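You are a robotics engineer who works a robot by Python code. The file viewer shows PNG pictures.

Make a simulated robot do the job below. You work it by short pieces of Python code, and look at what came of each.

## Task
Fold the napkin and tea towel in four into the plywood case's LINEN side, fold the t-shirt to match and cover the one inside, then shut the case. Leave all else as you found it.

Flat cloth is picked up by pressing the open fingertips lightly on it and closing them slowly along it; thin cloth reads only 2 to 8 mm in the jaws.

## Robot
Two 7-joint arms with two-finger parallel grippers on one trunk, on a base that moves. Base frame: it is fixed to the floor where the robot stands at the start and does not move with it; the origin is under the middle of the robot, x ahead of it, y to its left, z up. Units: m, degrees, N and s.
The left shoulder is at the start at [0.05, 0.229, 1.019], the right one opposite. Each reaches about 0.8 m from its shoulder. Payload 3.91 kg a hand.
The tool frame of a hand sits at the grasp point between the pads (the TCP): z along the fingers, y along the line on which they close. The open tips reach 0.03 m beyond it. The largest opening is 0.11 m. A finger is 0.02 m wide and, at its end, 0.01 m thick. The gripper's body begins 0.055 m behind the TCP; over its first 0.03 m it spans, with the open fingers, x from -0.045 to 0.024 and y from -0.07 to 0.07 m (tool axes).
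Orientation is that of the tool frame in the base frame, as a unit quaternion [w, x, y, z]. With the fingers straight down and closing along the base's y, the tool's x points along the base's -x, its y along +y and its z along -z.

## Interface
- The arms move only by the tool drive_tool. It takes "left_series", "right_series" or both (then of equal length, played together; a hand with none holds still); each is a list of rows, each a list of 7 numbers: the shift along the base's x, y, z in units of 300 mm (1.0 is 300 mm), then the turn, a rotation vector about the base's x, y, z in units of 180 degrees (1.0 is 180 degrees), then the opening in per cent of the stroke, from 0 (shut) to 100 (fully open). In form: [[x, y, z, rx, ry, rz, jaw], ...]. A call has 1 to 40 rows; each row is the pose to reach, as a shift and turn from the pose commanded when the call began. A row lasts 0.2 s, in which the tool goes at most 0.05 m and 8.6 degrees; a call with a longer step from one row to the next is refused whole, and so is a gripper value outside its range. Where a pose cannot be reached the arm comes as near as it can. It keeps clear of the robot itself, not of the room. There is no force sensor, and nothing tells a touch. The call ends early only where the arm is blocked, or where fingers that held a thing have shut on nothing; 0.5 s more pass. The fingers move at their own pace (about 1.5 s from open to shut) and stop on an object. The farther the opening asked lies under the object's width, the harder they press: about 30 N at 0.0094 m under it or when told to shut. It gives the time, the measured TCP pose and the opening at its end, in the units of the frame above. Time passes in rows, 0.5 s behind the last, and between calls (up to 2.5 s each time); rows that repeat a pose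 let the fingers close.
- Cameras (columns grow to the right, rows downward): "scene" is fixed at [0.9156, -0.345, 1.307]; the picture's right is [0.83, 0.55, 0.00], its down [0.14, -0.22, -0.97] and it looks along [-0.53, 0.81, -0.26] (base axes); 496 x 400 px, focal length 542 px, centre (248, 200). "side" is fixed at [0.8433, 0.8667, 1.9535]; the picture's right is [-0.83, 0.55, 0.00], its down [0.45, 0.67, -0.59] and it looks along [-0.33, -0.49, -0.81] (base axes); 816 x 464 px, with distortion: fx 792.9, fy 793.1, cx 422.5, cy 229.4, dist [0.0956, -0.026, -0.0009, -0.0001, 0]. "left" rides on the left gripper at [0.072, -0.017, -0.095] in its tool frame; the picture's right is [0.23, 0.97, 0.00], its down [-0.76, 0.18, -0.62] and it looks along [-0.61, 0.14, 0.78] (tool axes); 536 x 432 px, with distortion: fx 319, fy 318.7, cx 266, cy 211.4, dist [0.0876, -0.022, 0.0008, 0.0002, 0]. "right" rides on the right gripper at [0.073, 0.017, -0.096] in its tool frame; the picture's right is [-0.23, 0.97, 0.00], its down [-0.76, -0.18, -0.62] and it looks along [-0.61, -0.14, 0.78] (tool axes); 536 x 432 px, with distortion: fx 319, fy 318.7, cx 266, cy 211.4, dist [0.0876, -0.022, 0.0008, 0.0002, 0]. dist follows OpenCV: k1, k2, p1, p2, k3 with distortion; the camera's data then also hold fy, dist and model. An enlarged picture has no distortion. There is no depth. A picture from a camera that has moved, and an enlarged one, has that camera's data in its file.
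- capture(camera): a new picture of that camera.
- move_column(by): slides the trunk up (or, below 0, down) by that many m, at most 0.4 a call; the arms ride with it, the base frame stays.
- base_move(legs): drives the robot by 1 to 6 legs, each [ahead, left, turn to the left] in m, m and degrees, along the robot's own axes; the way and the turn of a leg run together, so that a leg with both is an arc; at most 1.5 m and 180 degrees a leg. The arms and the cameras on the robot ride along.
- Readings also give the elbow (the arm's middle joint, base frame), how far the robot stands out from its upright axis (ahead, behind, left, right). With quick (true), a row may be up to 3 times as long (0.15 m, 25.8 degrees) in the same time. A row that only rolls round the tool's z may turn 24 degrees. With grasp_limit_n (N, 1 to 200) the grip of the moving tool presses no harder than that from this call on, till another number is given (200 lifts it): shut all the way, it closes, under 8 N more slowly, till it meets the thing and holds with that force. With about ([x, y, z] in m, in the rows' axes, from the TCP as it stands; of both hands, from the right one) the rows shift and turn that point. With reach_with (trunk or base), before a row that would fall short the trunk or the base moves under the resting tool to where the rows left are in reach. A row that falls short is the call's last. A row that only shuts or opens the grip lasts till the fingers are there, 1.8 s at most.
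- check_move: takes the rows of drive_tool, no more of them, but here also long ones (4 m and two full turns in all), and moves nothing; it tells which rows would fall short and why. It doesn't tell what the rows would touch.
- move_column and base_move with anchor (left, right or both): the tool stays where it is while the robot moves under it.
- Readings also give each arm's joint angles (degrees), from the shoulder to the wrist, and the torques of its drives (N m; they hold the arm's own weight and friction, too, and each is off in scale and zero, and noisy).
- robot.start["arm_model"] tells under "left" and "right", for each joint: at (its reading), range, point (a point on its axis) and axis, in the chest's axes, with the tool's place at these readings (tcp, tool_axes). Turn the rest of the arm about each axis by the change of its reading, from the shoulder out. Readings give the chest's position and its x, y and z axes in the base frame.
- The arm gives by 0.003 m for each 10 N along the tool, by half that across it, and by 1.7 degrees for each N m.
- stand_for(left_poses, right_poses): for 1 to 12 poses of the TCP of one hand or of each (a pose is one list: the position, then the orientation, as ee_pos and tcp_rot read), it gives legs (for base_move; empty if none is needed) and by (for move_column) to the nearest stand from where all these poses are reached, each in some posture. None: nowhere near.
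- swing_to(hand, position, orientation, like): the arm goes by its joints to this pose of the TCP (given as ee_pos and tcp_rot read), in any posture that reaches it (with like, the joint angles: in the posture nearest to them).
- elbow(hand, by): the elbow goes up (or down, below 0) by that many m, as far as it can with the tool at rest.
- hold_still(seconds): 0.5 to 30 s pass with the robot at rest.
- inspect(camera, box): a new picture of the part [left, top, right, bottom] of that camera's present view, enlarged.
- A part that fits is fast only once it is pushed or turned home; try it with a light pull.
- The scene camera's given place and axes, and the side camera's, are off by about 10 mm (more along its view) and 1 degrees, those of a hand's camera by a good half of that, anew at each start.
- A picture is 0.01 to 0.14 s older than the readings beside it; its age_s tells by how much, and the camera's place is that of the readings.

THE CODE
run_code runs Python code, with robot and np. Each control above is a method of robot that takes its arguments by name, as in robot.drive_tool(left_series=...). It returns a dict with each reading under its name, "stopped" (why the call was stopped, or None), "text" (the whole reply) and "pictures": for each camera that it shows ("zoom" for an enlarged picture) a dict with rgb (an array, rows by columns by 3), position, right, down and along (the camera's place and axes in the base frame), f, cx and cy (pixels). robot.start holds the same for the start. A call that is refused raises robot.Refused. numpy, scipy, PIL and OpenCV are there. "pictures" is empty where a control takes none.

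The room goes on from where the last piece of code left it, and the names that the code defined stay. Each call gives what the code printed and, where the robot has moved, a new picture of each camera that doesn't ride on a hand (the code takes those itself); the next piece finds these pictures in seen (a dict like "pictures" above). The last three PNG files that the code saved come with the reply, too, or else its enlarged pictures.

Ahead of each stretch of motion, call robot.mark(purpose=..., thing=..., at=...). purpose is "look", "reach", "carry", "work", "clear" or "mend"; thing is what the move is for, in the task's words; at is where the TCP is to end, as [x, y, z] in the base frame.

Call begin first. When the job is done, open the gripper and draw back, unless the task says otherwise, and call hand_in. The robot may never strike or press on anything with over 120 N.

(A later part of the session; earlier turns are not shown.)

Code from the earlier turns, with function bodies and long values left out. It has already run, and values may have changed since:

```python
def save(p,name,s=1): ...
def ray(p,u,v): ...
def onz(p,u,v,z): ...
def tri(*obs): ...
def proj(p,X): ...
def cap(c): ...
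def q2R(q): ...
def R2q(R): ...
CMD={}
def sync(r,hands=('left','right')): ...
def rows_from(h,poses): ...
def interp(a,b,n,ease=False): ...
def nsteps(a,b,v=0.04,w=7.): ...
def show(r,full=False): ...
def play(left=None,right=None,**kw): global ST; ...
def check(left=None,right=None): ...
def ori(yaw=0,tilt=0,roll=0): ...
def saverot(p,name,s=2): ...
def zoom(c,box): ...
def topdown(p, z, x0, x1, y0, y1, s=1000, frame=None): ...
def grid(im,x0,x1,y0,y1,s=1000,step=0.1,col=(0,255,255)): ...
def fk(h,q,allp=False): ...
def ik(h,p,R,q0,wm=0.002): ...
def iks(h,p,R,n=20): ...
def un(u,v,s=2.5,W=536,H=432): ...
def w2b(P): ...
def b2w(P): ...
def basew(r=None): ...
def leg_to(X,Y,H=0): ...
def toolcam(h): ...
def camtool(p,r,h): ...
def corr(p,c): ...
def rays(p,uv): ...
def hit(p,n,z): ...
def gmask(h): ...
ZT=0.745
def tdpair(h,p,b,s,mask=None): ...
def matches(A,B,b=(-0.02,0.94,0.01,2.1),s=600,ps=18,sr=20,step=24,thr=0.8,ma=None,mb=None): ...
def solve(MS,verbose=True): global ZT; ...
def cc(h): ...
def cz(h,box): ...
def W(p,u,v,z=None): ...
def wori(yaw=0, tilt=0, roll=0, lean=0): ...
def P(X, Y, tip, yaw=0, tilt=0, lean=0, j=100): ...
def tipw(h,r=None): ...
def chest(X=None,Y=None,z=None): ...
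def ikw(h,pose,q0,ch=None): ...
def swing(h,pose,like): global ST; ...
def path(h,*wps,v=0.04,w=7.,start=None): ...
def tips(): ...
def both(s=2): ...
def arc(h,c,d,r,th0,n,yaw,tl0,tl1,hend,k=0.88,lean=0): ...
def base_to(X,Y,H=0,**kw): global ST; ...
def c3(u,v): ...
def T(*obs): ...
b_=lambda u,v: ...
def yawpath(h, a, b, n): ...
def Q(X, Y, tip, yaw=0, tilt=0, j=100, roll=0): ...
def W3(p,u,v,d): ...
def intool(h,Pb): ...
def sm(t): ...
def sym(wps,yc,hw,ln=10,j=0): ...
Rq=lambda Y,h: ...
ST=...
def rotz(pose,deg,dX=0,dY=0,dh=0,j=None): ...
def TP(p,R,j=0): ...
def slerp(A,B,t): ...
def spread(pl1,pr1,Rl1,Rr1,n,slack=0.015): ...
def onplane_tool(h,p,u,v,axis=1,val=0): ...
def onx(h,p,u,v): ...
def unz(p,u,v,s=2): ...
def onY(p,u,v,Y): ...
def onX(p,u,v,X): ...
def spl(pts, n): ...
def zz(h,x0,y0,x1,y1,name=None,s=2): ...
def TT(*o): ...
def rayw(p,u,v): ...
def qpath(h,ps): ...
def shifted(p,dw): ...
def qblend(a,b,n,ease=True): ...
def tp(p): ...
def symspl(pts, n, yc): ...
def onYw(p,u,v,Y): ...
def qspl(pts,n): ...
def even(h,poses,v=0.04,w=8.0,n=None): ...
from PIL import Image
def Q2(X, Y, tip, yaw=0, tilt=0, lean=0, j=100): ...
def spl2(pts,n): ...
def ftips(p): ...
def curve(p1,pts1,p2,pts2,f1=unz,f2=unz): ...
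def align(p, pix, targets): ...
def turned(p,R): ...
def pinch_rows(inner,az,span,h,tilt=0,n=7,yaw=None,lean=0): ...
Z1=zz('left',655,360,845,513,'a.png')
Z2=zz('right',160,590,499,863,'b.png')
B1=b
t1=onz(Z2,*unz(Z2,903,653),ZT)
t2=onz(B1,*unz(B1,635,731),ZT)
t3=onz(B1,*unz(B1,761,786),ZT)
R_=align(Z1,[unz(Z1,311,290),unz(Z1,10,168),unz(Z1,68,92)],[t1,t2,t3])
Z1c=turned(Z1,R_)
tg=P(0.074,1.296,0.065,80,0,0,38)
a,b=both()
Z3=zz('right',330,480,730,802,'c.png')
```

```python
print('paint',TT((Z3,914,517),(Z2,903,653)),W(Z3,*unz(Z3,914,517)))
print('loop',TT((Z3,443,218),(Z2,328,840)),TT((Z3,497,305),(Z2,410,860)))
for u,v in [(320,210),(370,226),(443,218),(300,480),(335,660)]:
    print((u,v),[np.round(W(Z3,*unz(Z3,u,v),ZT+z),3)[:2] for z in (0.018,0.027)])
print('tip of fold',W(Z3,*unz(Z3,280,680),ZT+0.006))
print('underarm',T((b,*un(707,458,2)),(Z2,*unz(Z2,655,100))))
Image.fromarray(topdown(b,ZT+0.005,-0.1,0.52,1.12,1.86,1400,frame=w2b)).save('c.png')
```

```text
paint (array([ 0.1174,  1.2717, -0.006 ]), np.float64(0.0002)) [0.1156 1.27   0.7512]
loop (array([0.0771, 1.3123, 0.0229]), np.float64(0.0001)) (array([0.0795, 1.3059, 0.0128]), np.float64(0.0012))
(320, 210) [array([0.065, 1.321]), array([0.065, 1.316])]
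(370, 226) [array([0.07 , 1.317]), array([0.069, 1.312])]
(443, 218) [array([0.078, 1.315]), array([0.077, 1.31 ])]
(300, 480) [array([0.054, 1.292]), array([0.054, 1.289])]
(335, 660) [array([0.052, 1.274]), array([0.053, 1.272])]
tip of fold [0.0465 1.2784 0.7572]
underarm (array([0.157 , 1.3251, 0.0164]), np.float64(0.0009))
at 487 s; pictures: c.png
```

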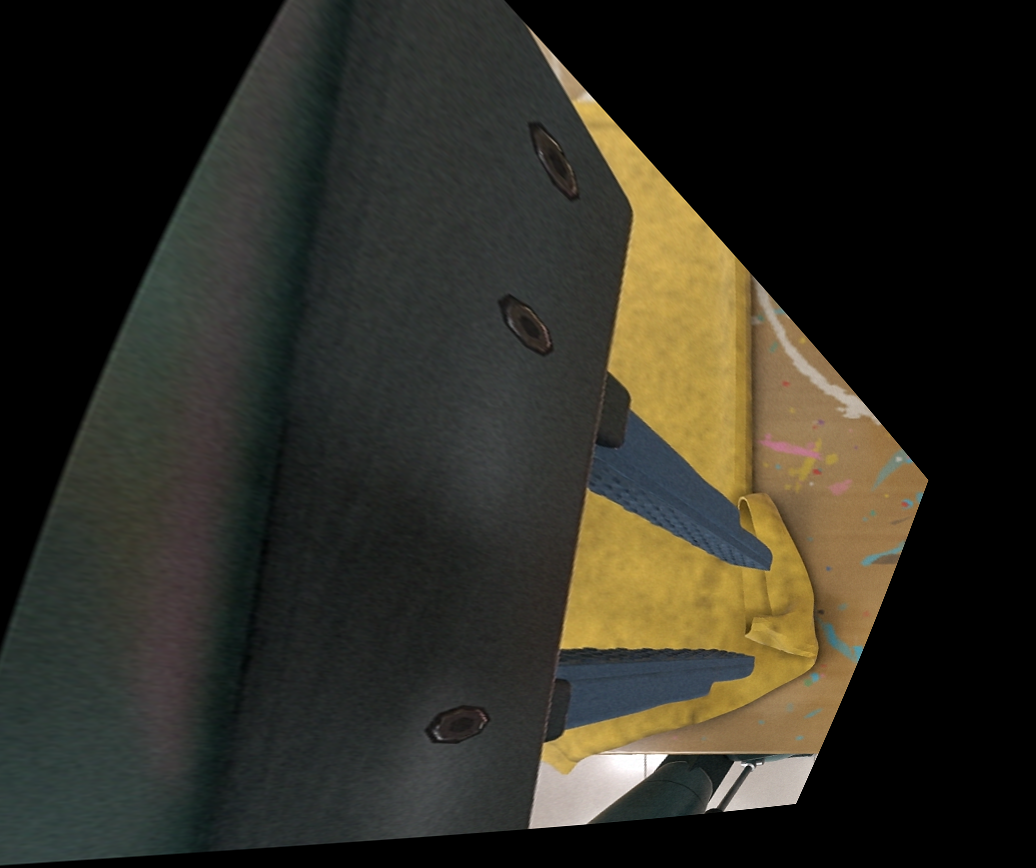

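```python
g=P(0.068,1.303,0.0085,68,0,0,33)
R=path('right',P(0.068,1.303,0.035,68,0,0,33)+[2],g+[3])+[P(0.068,1.303,0.0085,68,0,0,j) for j in (22,12,0,0,0)]
F=spl([(0.068,1.303,0.0085,68,0,0,0),(0.07,1.315,0.035,68,0,5,0),(0.074,1.37,0.08,67,0,18,0),(0.077,1.44,0.10,66,0,25,0),(0.079,1.50,0.09,64,0,20,0),(0.08,1.54,0.062,63,0,12,0),(0.08,1.56,0.036,62,0,5,0)],18)
r=check(right=R+F)
if 'every row' in r['text']:
    r=play(right=R+F[:2]); a,b=both()
```

```text
every row is in reach
t 496.0 stopped None base [1.6486, 1.3617, -74.8] chest z 1.2024
  left [2.1258, 0.991, 1.0195] err [-0.0002 -0.0002  0.0003] rerr 0.2 w 0.11 q [96.2, 69.3, -99.1, 89.5, 109.7, -75.0, -83.9]
  right [1.6532, 1.0667, 0.8203] err [-0.0006 -0.0001  0.001 ] rerr 0.2 w 0.0027 q [74.9, 30.4, -115.7, 121.0, 58.9, -64.0, 31.6]
at 496 s; pictures: scene, side, a.png, b.png
```

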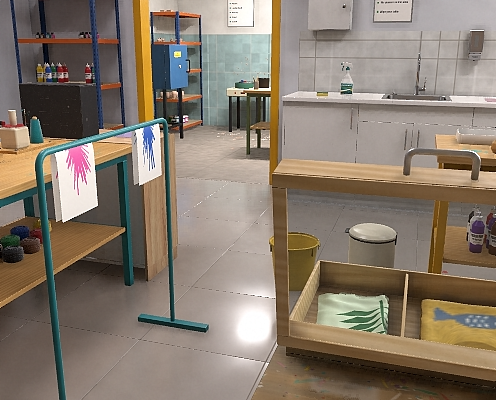

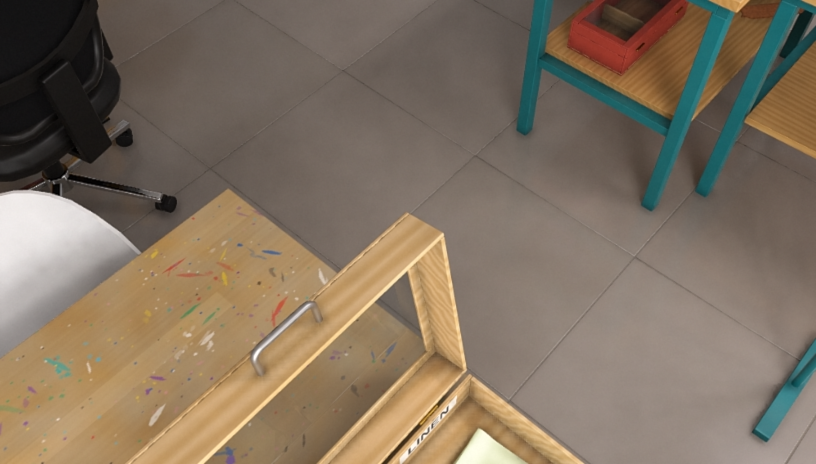

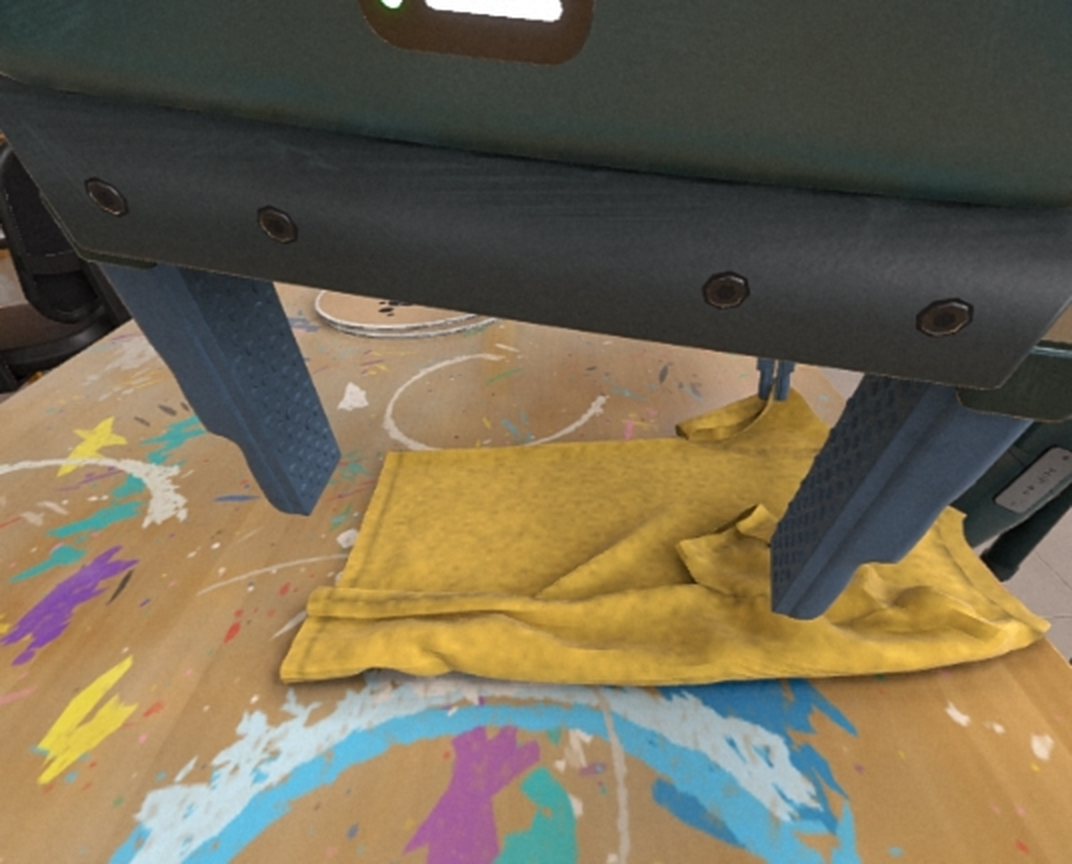

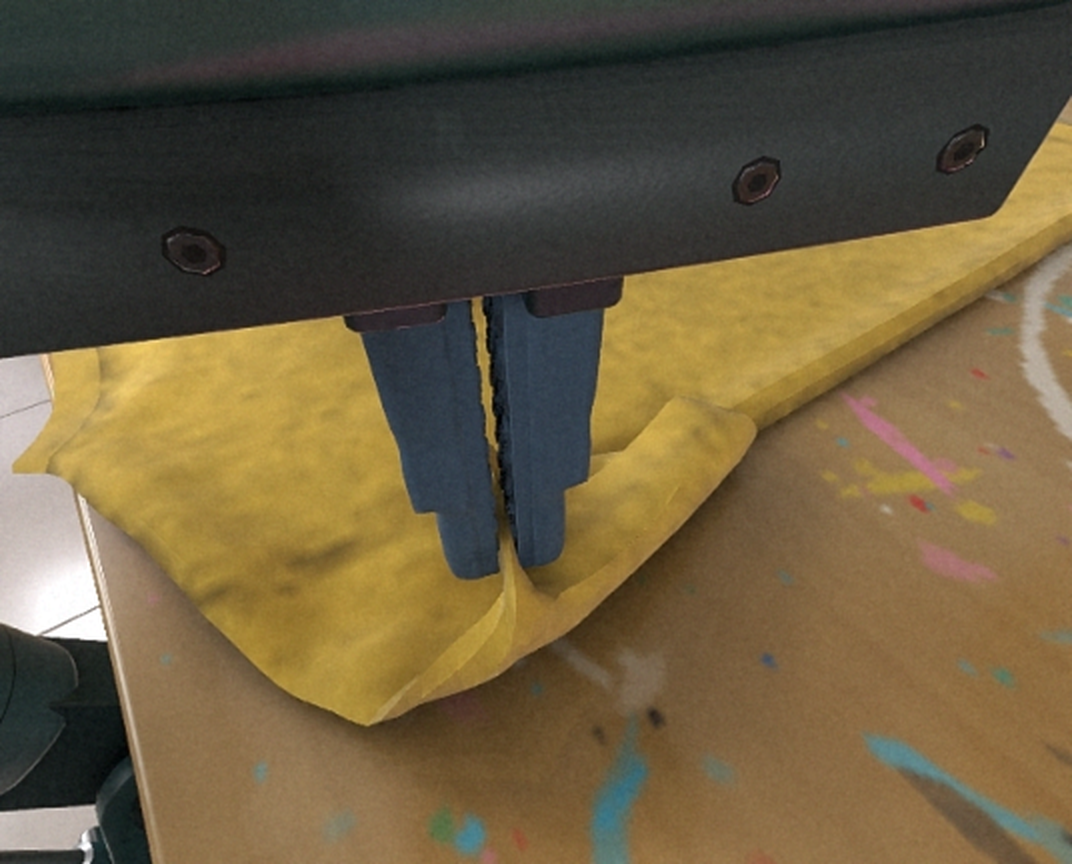

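```python
robot.mark(purpose='work',thing='t-shirt right side',at=F[-1][0].tolist())
print([np.round(tp(p),3).tolist() for p in F])
r=play(right=F[2:14]); a,b=both()
Image.fromarray(topdown(b,ZT+0.008,-0.1,0.52,1.12,1.86,1400,frame=w2b)).save('c.png')
```

```text
[[0.069, 1.309, 0.025], [0.07, 1.317, 0.038], [0.071, 1.328, 0.051], [0.072, 1.34, 0.062], [0.073, 1.354, 0.072], [0.074, 1.369, 0.08], [0.075, 1.386, 0.087], [0.076, 1.404, 0.093], [0.076, 1.423, 0.098], [0.077, 1.442, 0.1], [0.078, 1.461, 0.098], [0.078, 1.481, 0.095], [0.079, 1.499, 0.09], [0.079, 1.515, 0.083], [0.08, 1.529, 0.073], [0.08, 1.541, 0.061], [0.08, 1.551, 0.049], [0.08, 1.56, 0.036]]
t 498.8 stopped None base [1.6486, 1.3617, -74.8] chest z 1.203
  left [2.1255, 0.991, 1.0197] err [-0.0005 -0.0002  0.0005] rerr 0.1 w 0.11 q [96.2, 69.3, -99.1, 89.5, 109.6, -74.9, -83.9]
  right [1.8401, 1.1084, 0.8633] err [-0.0006  0.0003  0.0005] rerr 0.2 w 0.0027 q [72.4, 3.9, -104.1, 102.8, 64.9, -62.4, 40.5]
at 499 s; pictures: scene, side, a.png, b.png, c.png
```

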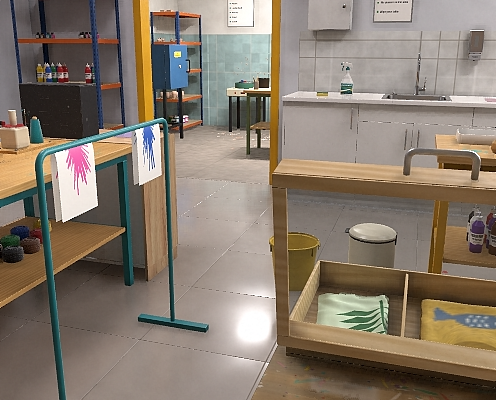

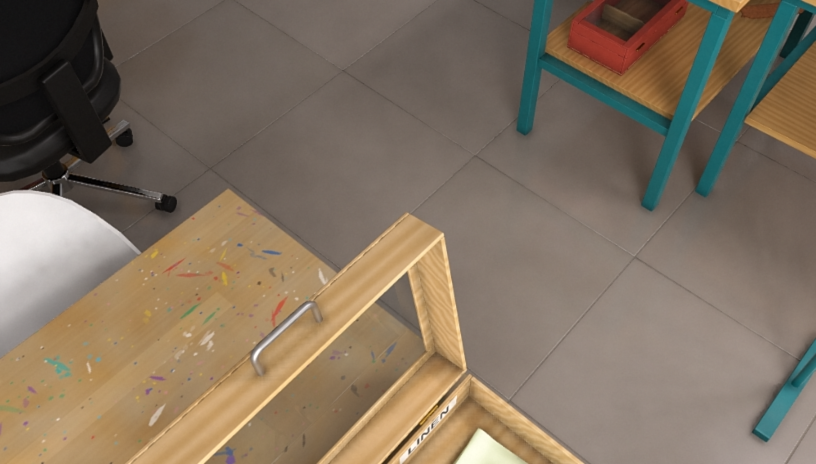

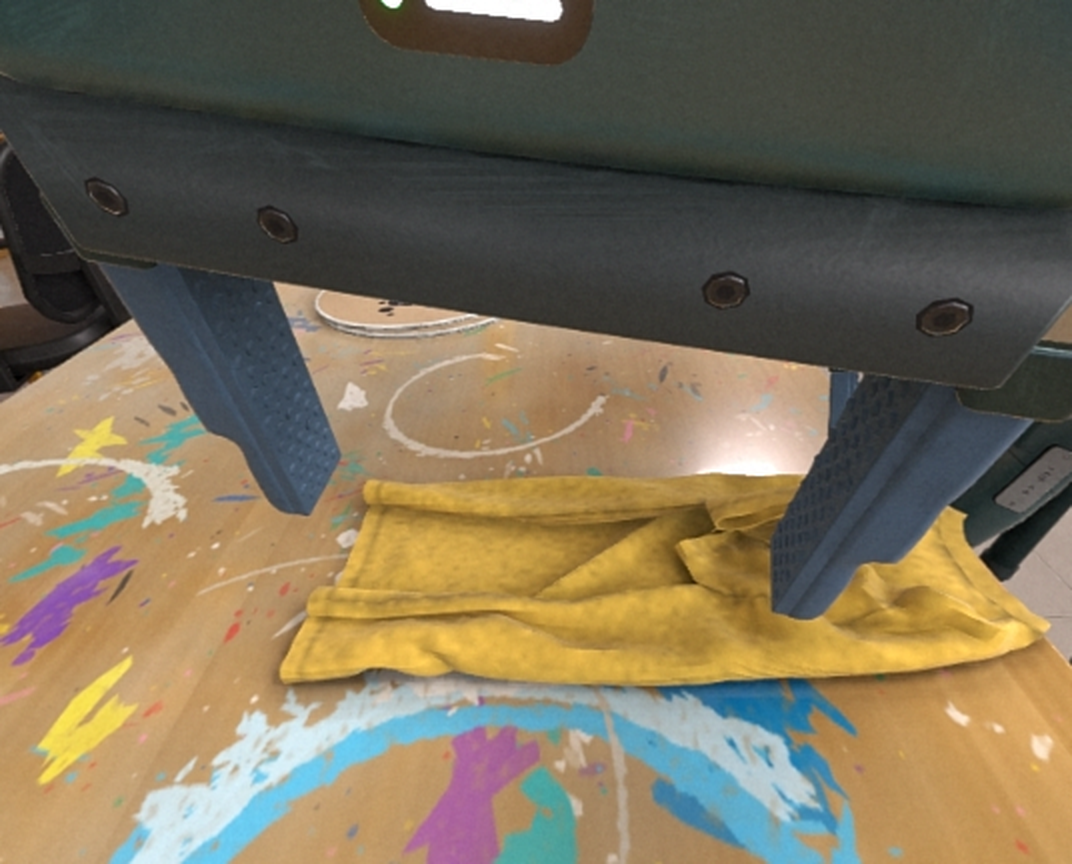

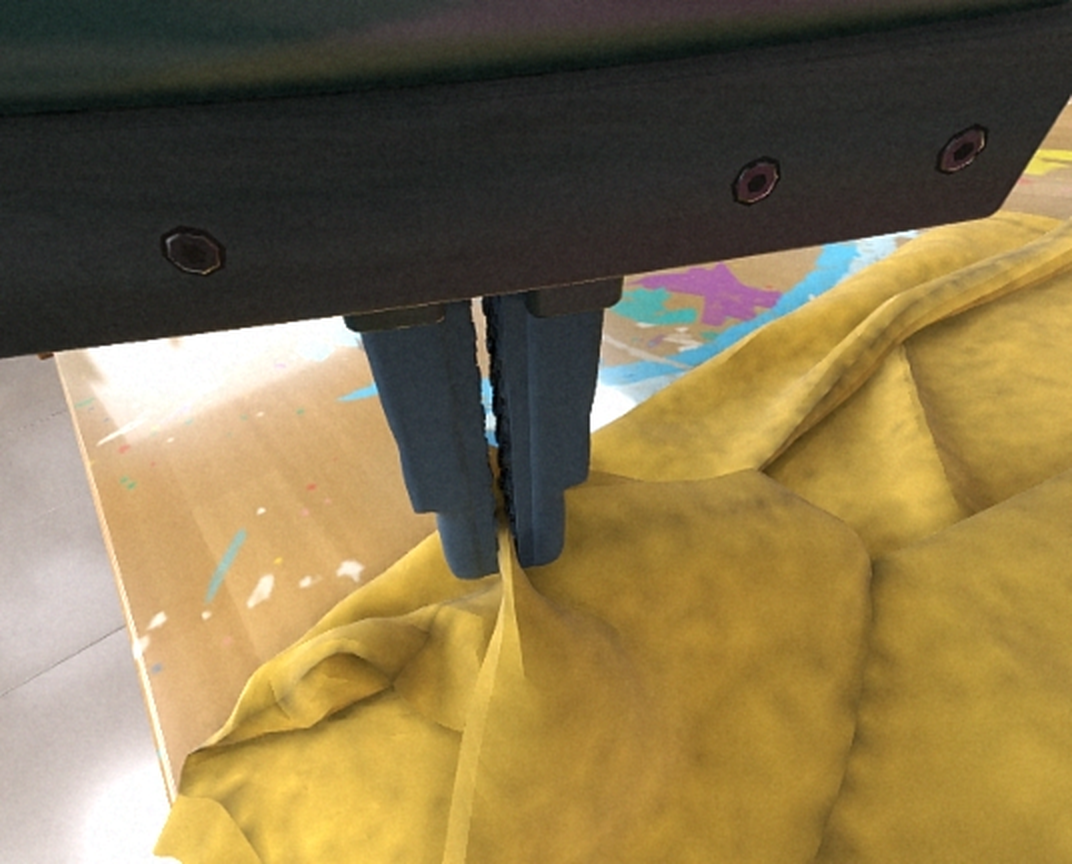

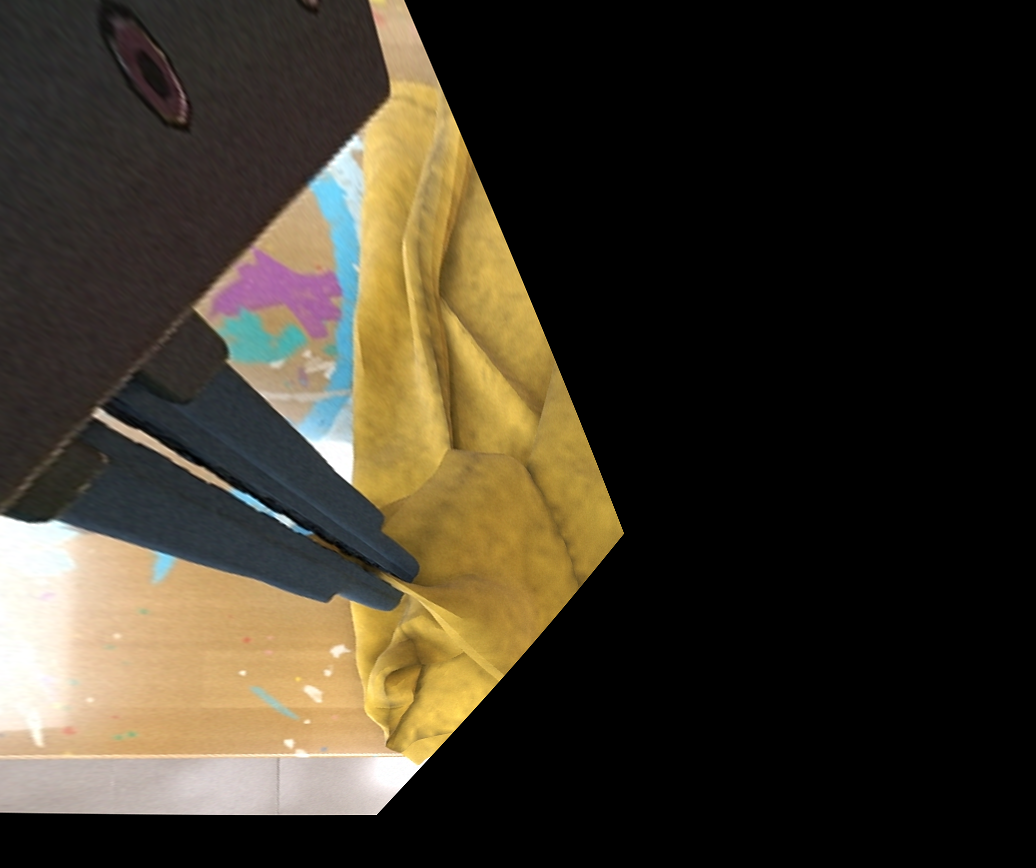

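```python
Z1=zz('left',330,400,830,700,'a.png')
print(Z1['rgb'].shape)
for u,v in [(365,483),(420,483),(480,481),(560,477),(650,478),(720,475),(790,475)]:
    print((u,v),[np.round(W(a,*un(u,v,2),ZT+z),3)[:2] for z in (0.012,0.02)])
Image.fromarray(topdown(a,ZT+0.012,-0.1,0.52,1.12,1.86,1400,frame=w2b)).save('c.png')
```

```text
(434, 536, 3)
(365, 483) [array([0.469, 1.383]), array([0.464, 1.395])]
(420, 483) [array([0.416, 1.388]), array([0.412, 1.399])]
(480, 481) [array([0.36 , 1.389]), array([0.358, 1.401])]
(560, 477) [array([0.288, 1.389]), array([0.287, 1.401])]
(650, 478) [array([0.208, 1.397]), array([0.21 , 1.409])]
(720, 475) [array([0.149, 1.398]), array([0.152, 1.409])]
(790, 475) [array([0.093, 1.402]), array([0.097, 1.414])]
at 499 s; pictures: a.png, c.png
```

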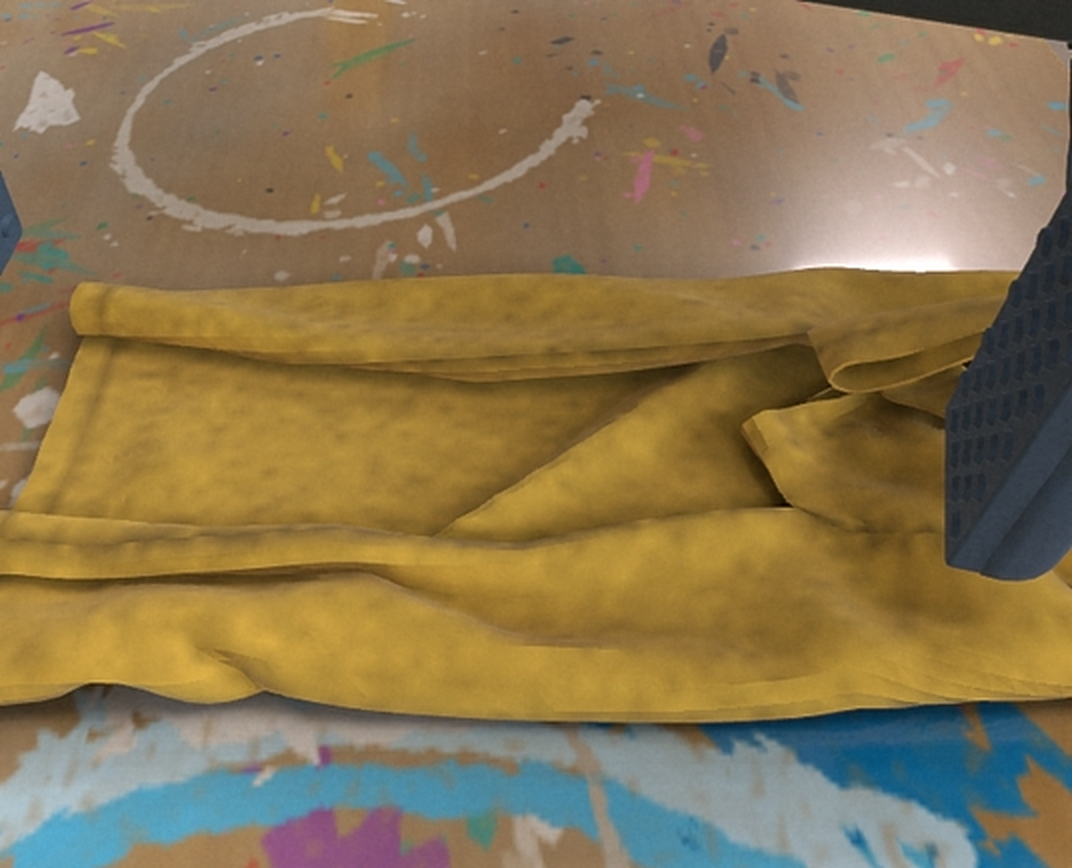

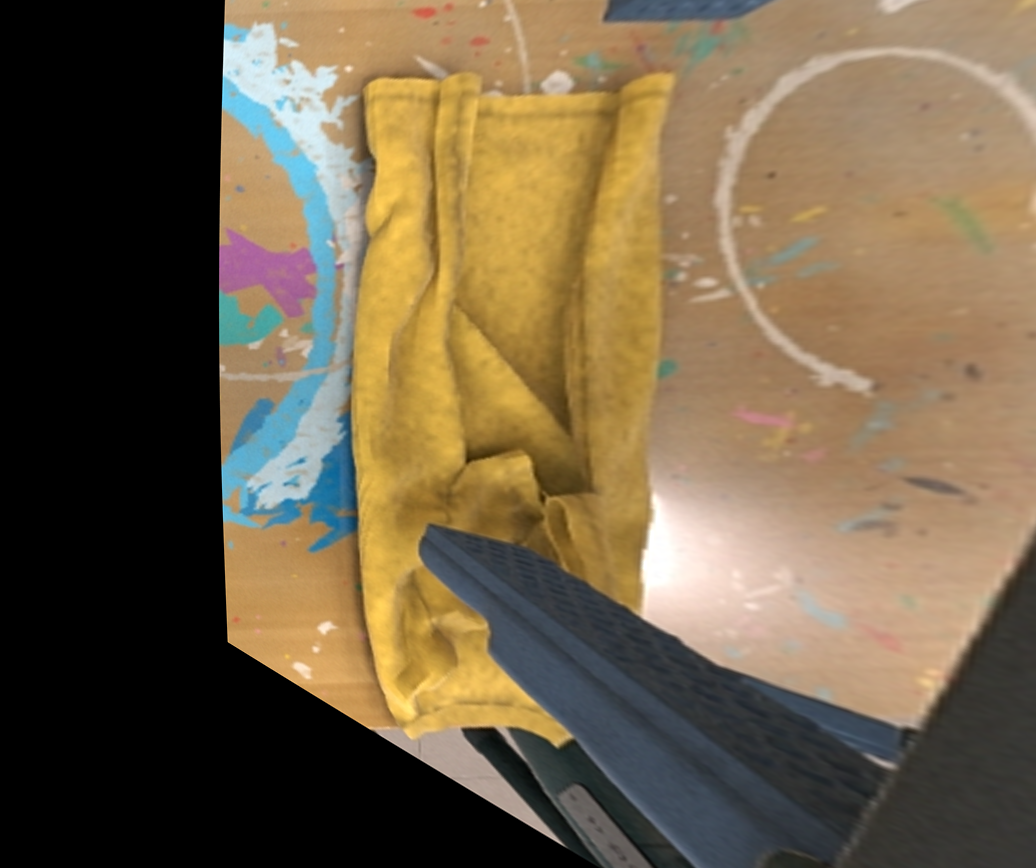

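```python
s=tp(CMD['right'])
F=spl([(s[0],s[1],s[2],63.5,0,17,0),(0.08,1.535,0.058,63,0,10,0),(0.08,1.547,0.028,62,0,0,0)],5)
R=F+[P(0.08,1.547,0.028,62,0,0,25)]*2
r=play(right=R)
RV=P(0.10,1.35,0.22,75,0,5,100)
robot.mark(purpose='clear',thing='t-shirt right sleeve',at=RV[0].tolist())
r=play(right=spl([(0.08,1.547,0.028,62,0,0,25),(0.082,1.552,0.065,62,0,0,30),(0.09,1.48,0.16,68,0,3,60),(0.10,1.35,0.22,75,0,5,100)],9))
a,b=both()
Image.fromarray(topdown(b,ZT+0.012,-0.1,0.52,1.12,1.86,1400,frame=w2b)).save('c.png')
```

```text
t 501.1 stopped None base [1.6486, 1.3617, -74.8] chest z 1.203
  left [2.1259, 0.991, 1.0194] err [-0.0001 -0.0002  0.0002] rerr 0.1 w 0.11 q [96.1, 69.3, -99.1, 89.5, 109.6, -74.8, -83.9]
  right [1.8807, 1.1186, 0.8099] err [-0.0002  0.0002  0.0007] rerr 0.3 w 0.0277 q [68.2, -15.8, -108.4, 76.7, 71.5, -73.9, 36.4]
t 503.4 stopped None base [1.6486, 1.3618, -74.8] chest z 1.2024
  left [2.126, 0.9911, 1.0193] err [-0.     -0.0001  0.0001] rerr 0.2 w 0.11 q [96.2, 69.3, -99.1, 89.5, 109.7, -74.9, -83.9]
  right [1.6934, 1.0471, 1.0015] err [-0.0001  0.0003  0.0005] rerr 0.2 w 0.11 q [88.5, 28.0, -90.9, 124.7, 87.4, -84.3, 21.6]
at 503 s; pictures: scene, side, a.png, b.png, c.png
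```

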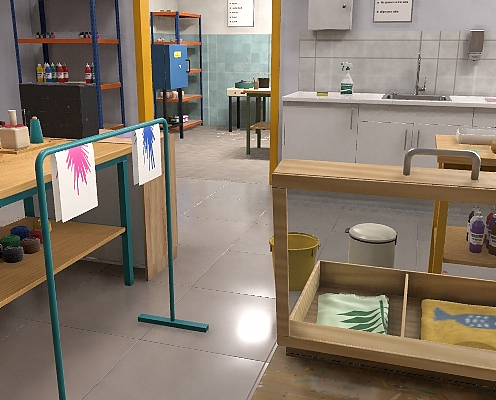

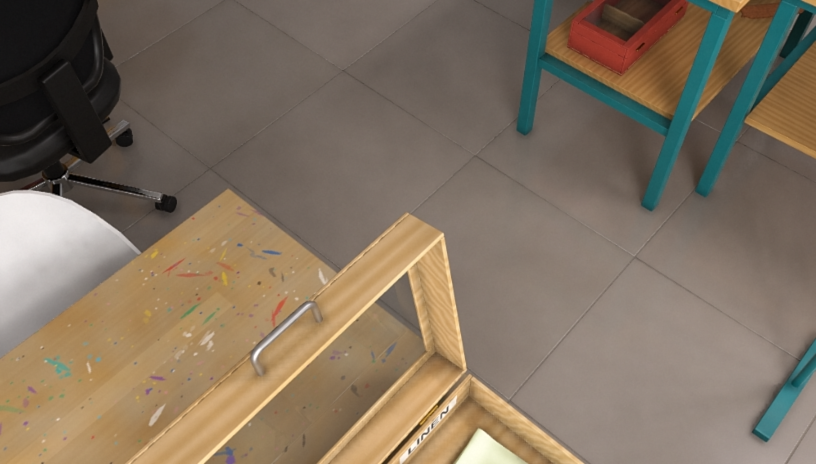

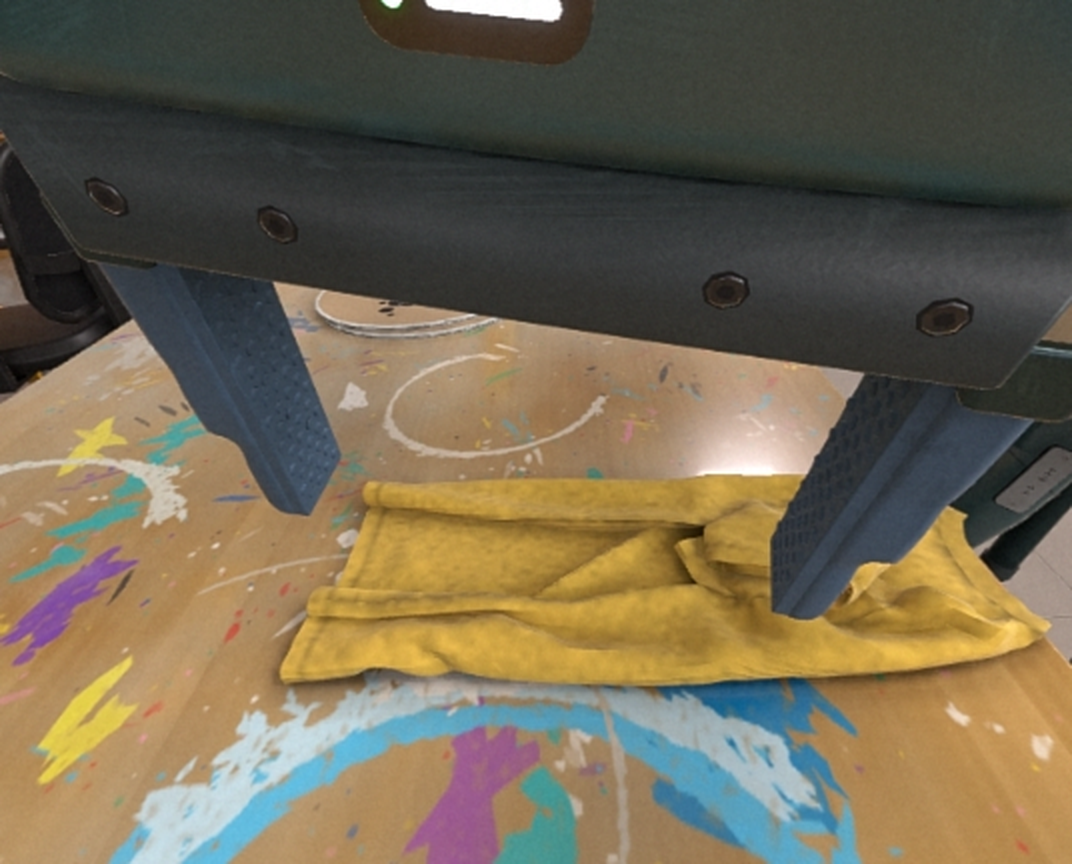

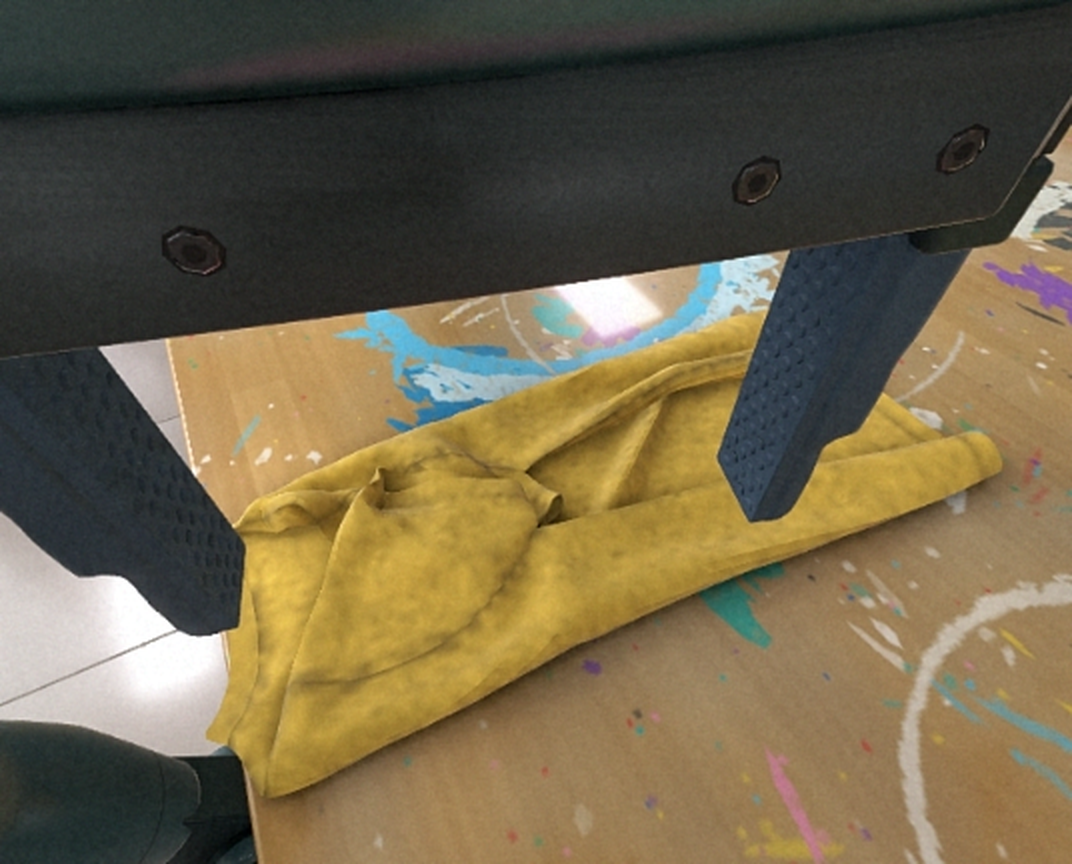

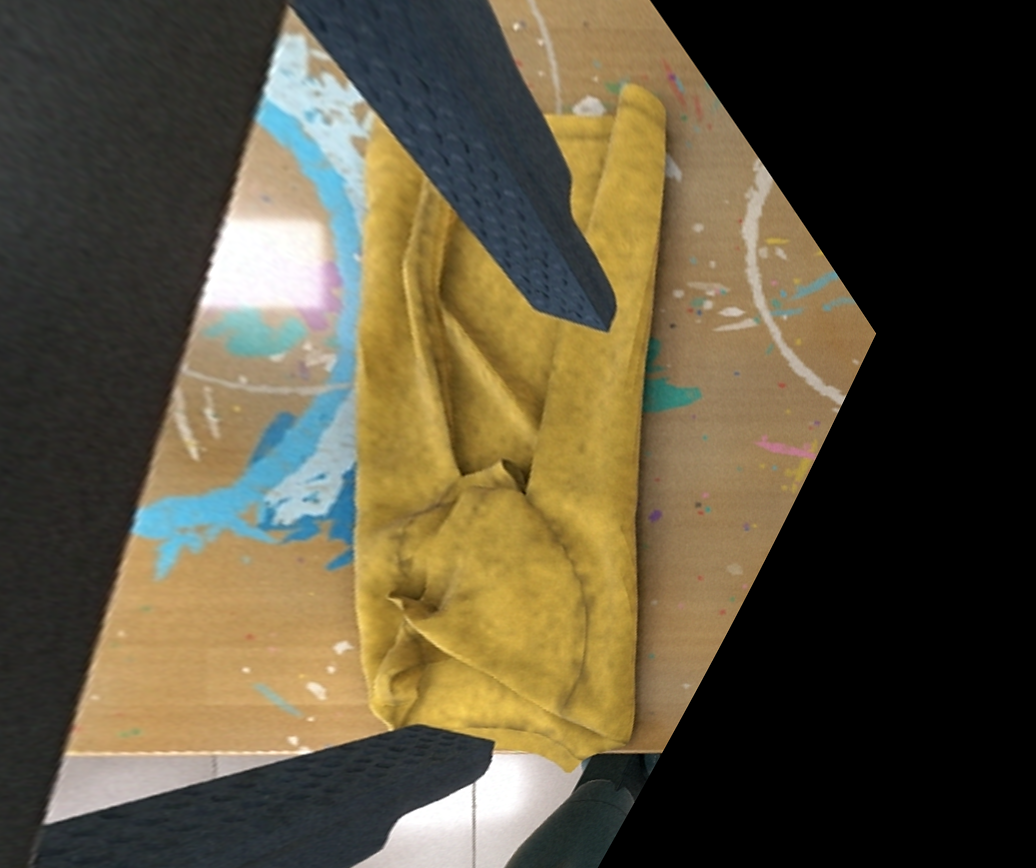

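```python
Z1=zz('right',190,440,650,812,'a.png'); Z2=zz('left',810,490,1071,700,'b.png'); Z3=zz('right',830,380,1030,541,'c.png')
def SP(X,h,tilt,ln,hw,j,yc): return P(X,yc+hw,h,-90,tilt,-ln,j),P(X,yc-hw,h,90,tilt,ln,j)
def track(h,poses,ch,q0):
    q=np.array(q0,float); out=[]
    for p in poses:
        q,e=ikw(h,p,q,ch); out.append((np.round(q),np.round(e,4)))
    return out
for bx,by in ((-0.50,1.387),(-0.50,1.503),(-0.56,1.503)):
    ch=chest(bx,by,1.2)
    seq=[SP(bx+0.21,0.08,0,12,0.075,0,1.503)]+[SP(bx+0.21+(-0.09-bx-0.21)*f,0.08*(1-f),85*f,12,0.075,0,1.503) for f in np.linspace(0.2,1,5)]+[SP(-0.025,0,85,12,0.075,0,1.503)]
    for i,h in enumerate(('left','right')):
        o=track(h,[s[i] for s in seq],ch,ST[h+'_joint angles']); print(bx,by,h,o[0],o[-2],o[-1])
print([ (j['range']) for j in robot.start['arm_model']['left']['joints']] if 'joints' in robot.start['arm_model']['left'] else robot.start['arm_model']['left'])
```

```text
-0.5 1.387 left (array([ 23.,  70., -65., 144.,  51., -73., -20.]), np.float64(0.0384)) (array([  3.,  44., -68.,  92., -92., -54.,  44.]), np.float64(0.0)) (array([ 11.,  40., -67.,  84., -89., -47.,  46.]), np.float64(0.0))
-0.5 1.387 right (array([  63.,   14., -103.,  125.,   52.,  -79.,   25.]), np.float64(0.0001)) (array([  8.,   9., -74.,  76., -86., -59.,  23.]), np.float64(0.0)) (array([ 17.,   7., -75.,  68., -81., -55.,  26.]), np.float64(0.0001))
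-0.5 1.503 left (array([ 53.,  42., -96., 140.,  46., -80.,   9.]), np.float64(0.0003)) (array([  4.,  27., -69.,  88., -89., -54.,  29.]), np.float64(0.0)) (array([ 12.,  24., -68.,  81., -85., -49.,  31.]), np.float64(0.0))
-0.5 1.503 right (array([ 53.,  41., -96., 140.,  46., -80.,   9.]), np.float64(0.0003)) (array([  4.,  27., -69.,  88., -89., -54.,  29.]), np.float64(0.0)) (array([ 12.,  24., -68.,  81., -85., -49.,  31.]), np.float64(0.0))
-0.56 1.503 left (array([ 53.,  42., -96., 140.,  46., -80.,   9.]), np.float64(0.0003)) (array([ 11.,  25., -68.,  81., -85., -49.,  31.]), np.float64(0.0)) (array([ 20.,  21., -69.,  71., -82., -45.,  36.]), np.float64(0.0))
-0.56 1.503 right (array([ 53.,  41., -96., 140.,  46., -80.,   9.]), np.float64(0.0003)) (array([ 11.,  25., -68.,  81., -85., -49.,  31.]), np.float64(0.0)) (array([ 20.,  21., -69.,  71., -82., -45.,  36.]), np.float64(0.0))
{'at': [10.41, 138.43, 6.89, 93.46, 140.19, -101.97, 7.97], 'range': [[-66.0, 170.0], [-23.0, 147.0], [-147.0, 147.0], [2.0, 144.0], [-164.0, 164.0], [-115.0, 115.0], [-172.0, 172.0]], 'point': [[0.05, 0.1646, 0.0], [0.05, 0.229, 0.0], [0.0374, 0.2907, 0.0684], [0.0273, 0.4329, 0.2333], [0.1188, 0.4336, 0.2687], [0.3163, 0.4071, 0.3121], [0.3166, 0.407, 0.2571]], 'axis': [[0.0, -1.0, 0.0], [0.9835, 0.0, 0.1808], [0.1352, -0.6635, -0.7358], [0.2371, 0.7428, -0.6262], [-0.9684, 0.1297, -0.2128], [-0.1329, -0.9911, 0.0008], [-0.0055, 0.0015, 1.0]], 'slides': [False, False, False, False, False, False, False], 'tcp': [0.3174, 0.4068, 0.1221], 'tool_axes': [[-1.0, -0.0058, -0.0055], [-0.0058, 1.0, -0.0015], [0.0055, -0.0015, -1.0]]}
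at 503 s; pictures: a.png, b.png, c.png
```

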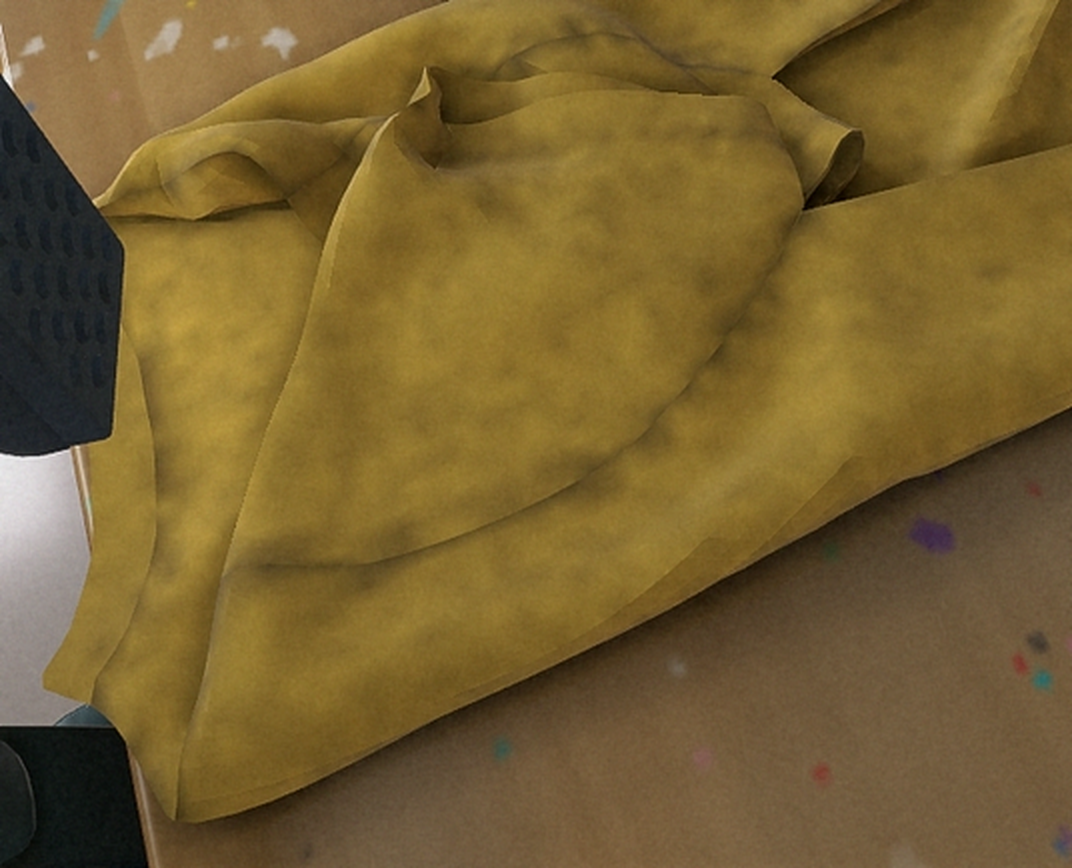

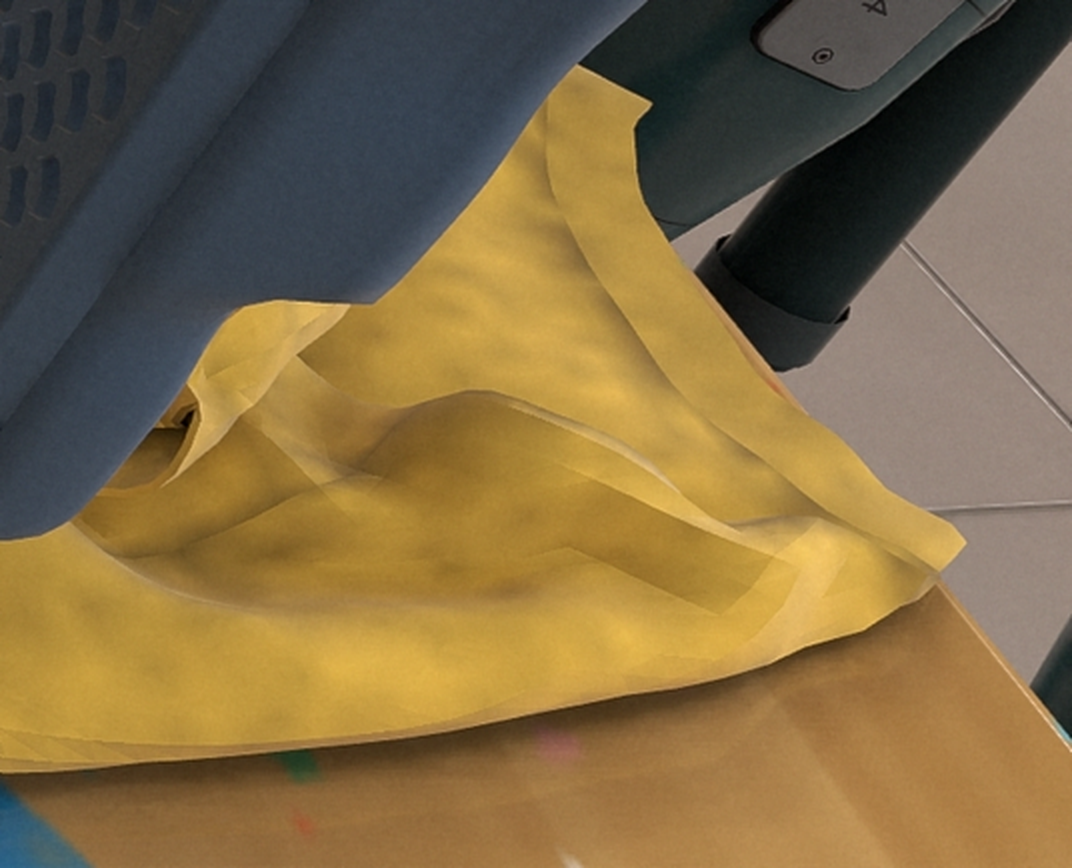

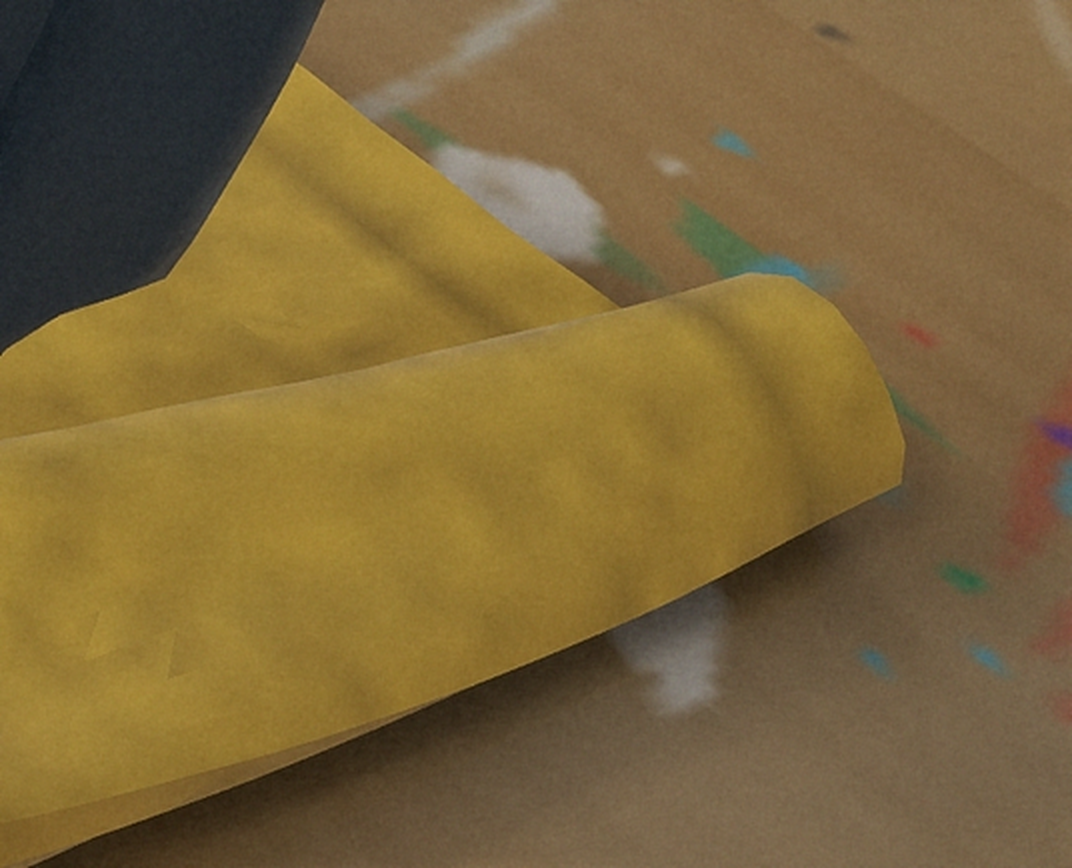

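```python
lp,rp=SP(0.036,0.07,0,12,0.074,0,1.503)
robot.mark(purpose='reach',thing='t-shirt shoulders',at=rp[0].tolist())
r=base_to(-0.50,1.503,0,anchor='right'); tips()
L=path('left',lp+[9]); R=path('right',rp+[9])
r=check(L,R)
if 'every row' in r['text']:
    r=play(L,R); a,b=both()
```

```text
base [-0.5012  1.5063  0.    ] None []
tips L [-0.0175  1.8586  0.2402] R [0.0968 1.3517 0.2206] torq [9.5, -1.53, 4.96, -0.65, 0.16, 0.13, 0.05] [11.95, 0.65, 7.65, -0.29, 0.04, 0.09, 0.04]
every row is in reach
t 512.6 stopped None base [1.6893, 1.6686, -74.8] chest z 1.2029
  left [1.9047, 1.1706, 0.8501] err [ 0.0004  0.0002 -0.0004] rerr 0.2 w 0.0 q [80.2, 19.8, -106.2, 67.3, 98.0, -59.6, -44.9]
  right [1.7498, 1.1282, 0.8503] err [ 0.0004 -0.0001 -0.0002] rerr 0.3 w 0.0 q [72.0, 21.4, -91.3, 67.2, 86.3, -67.7, -45.3]
at 513 s; pictures: scene, side, a.png, b.png
```

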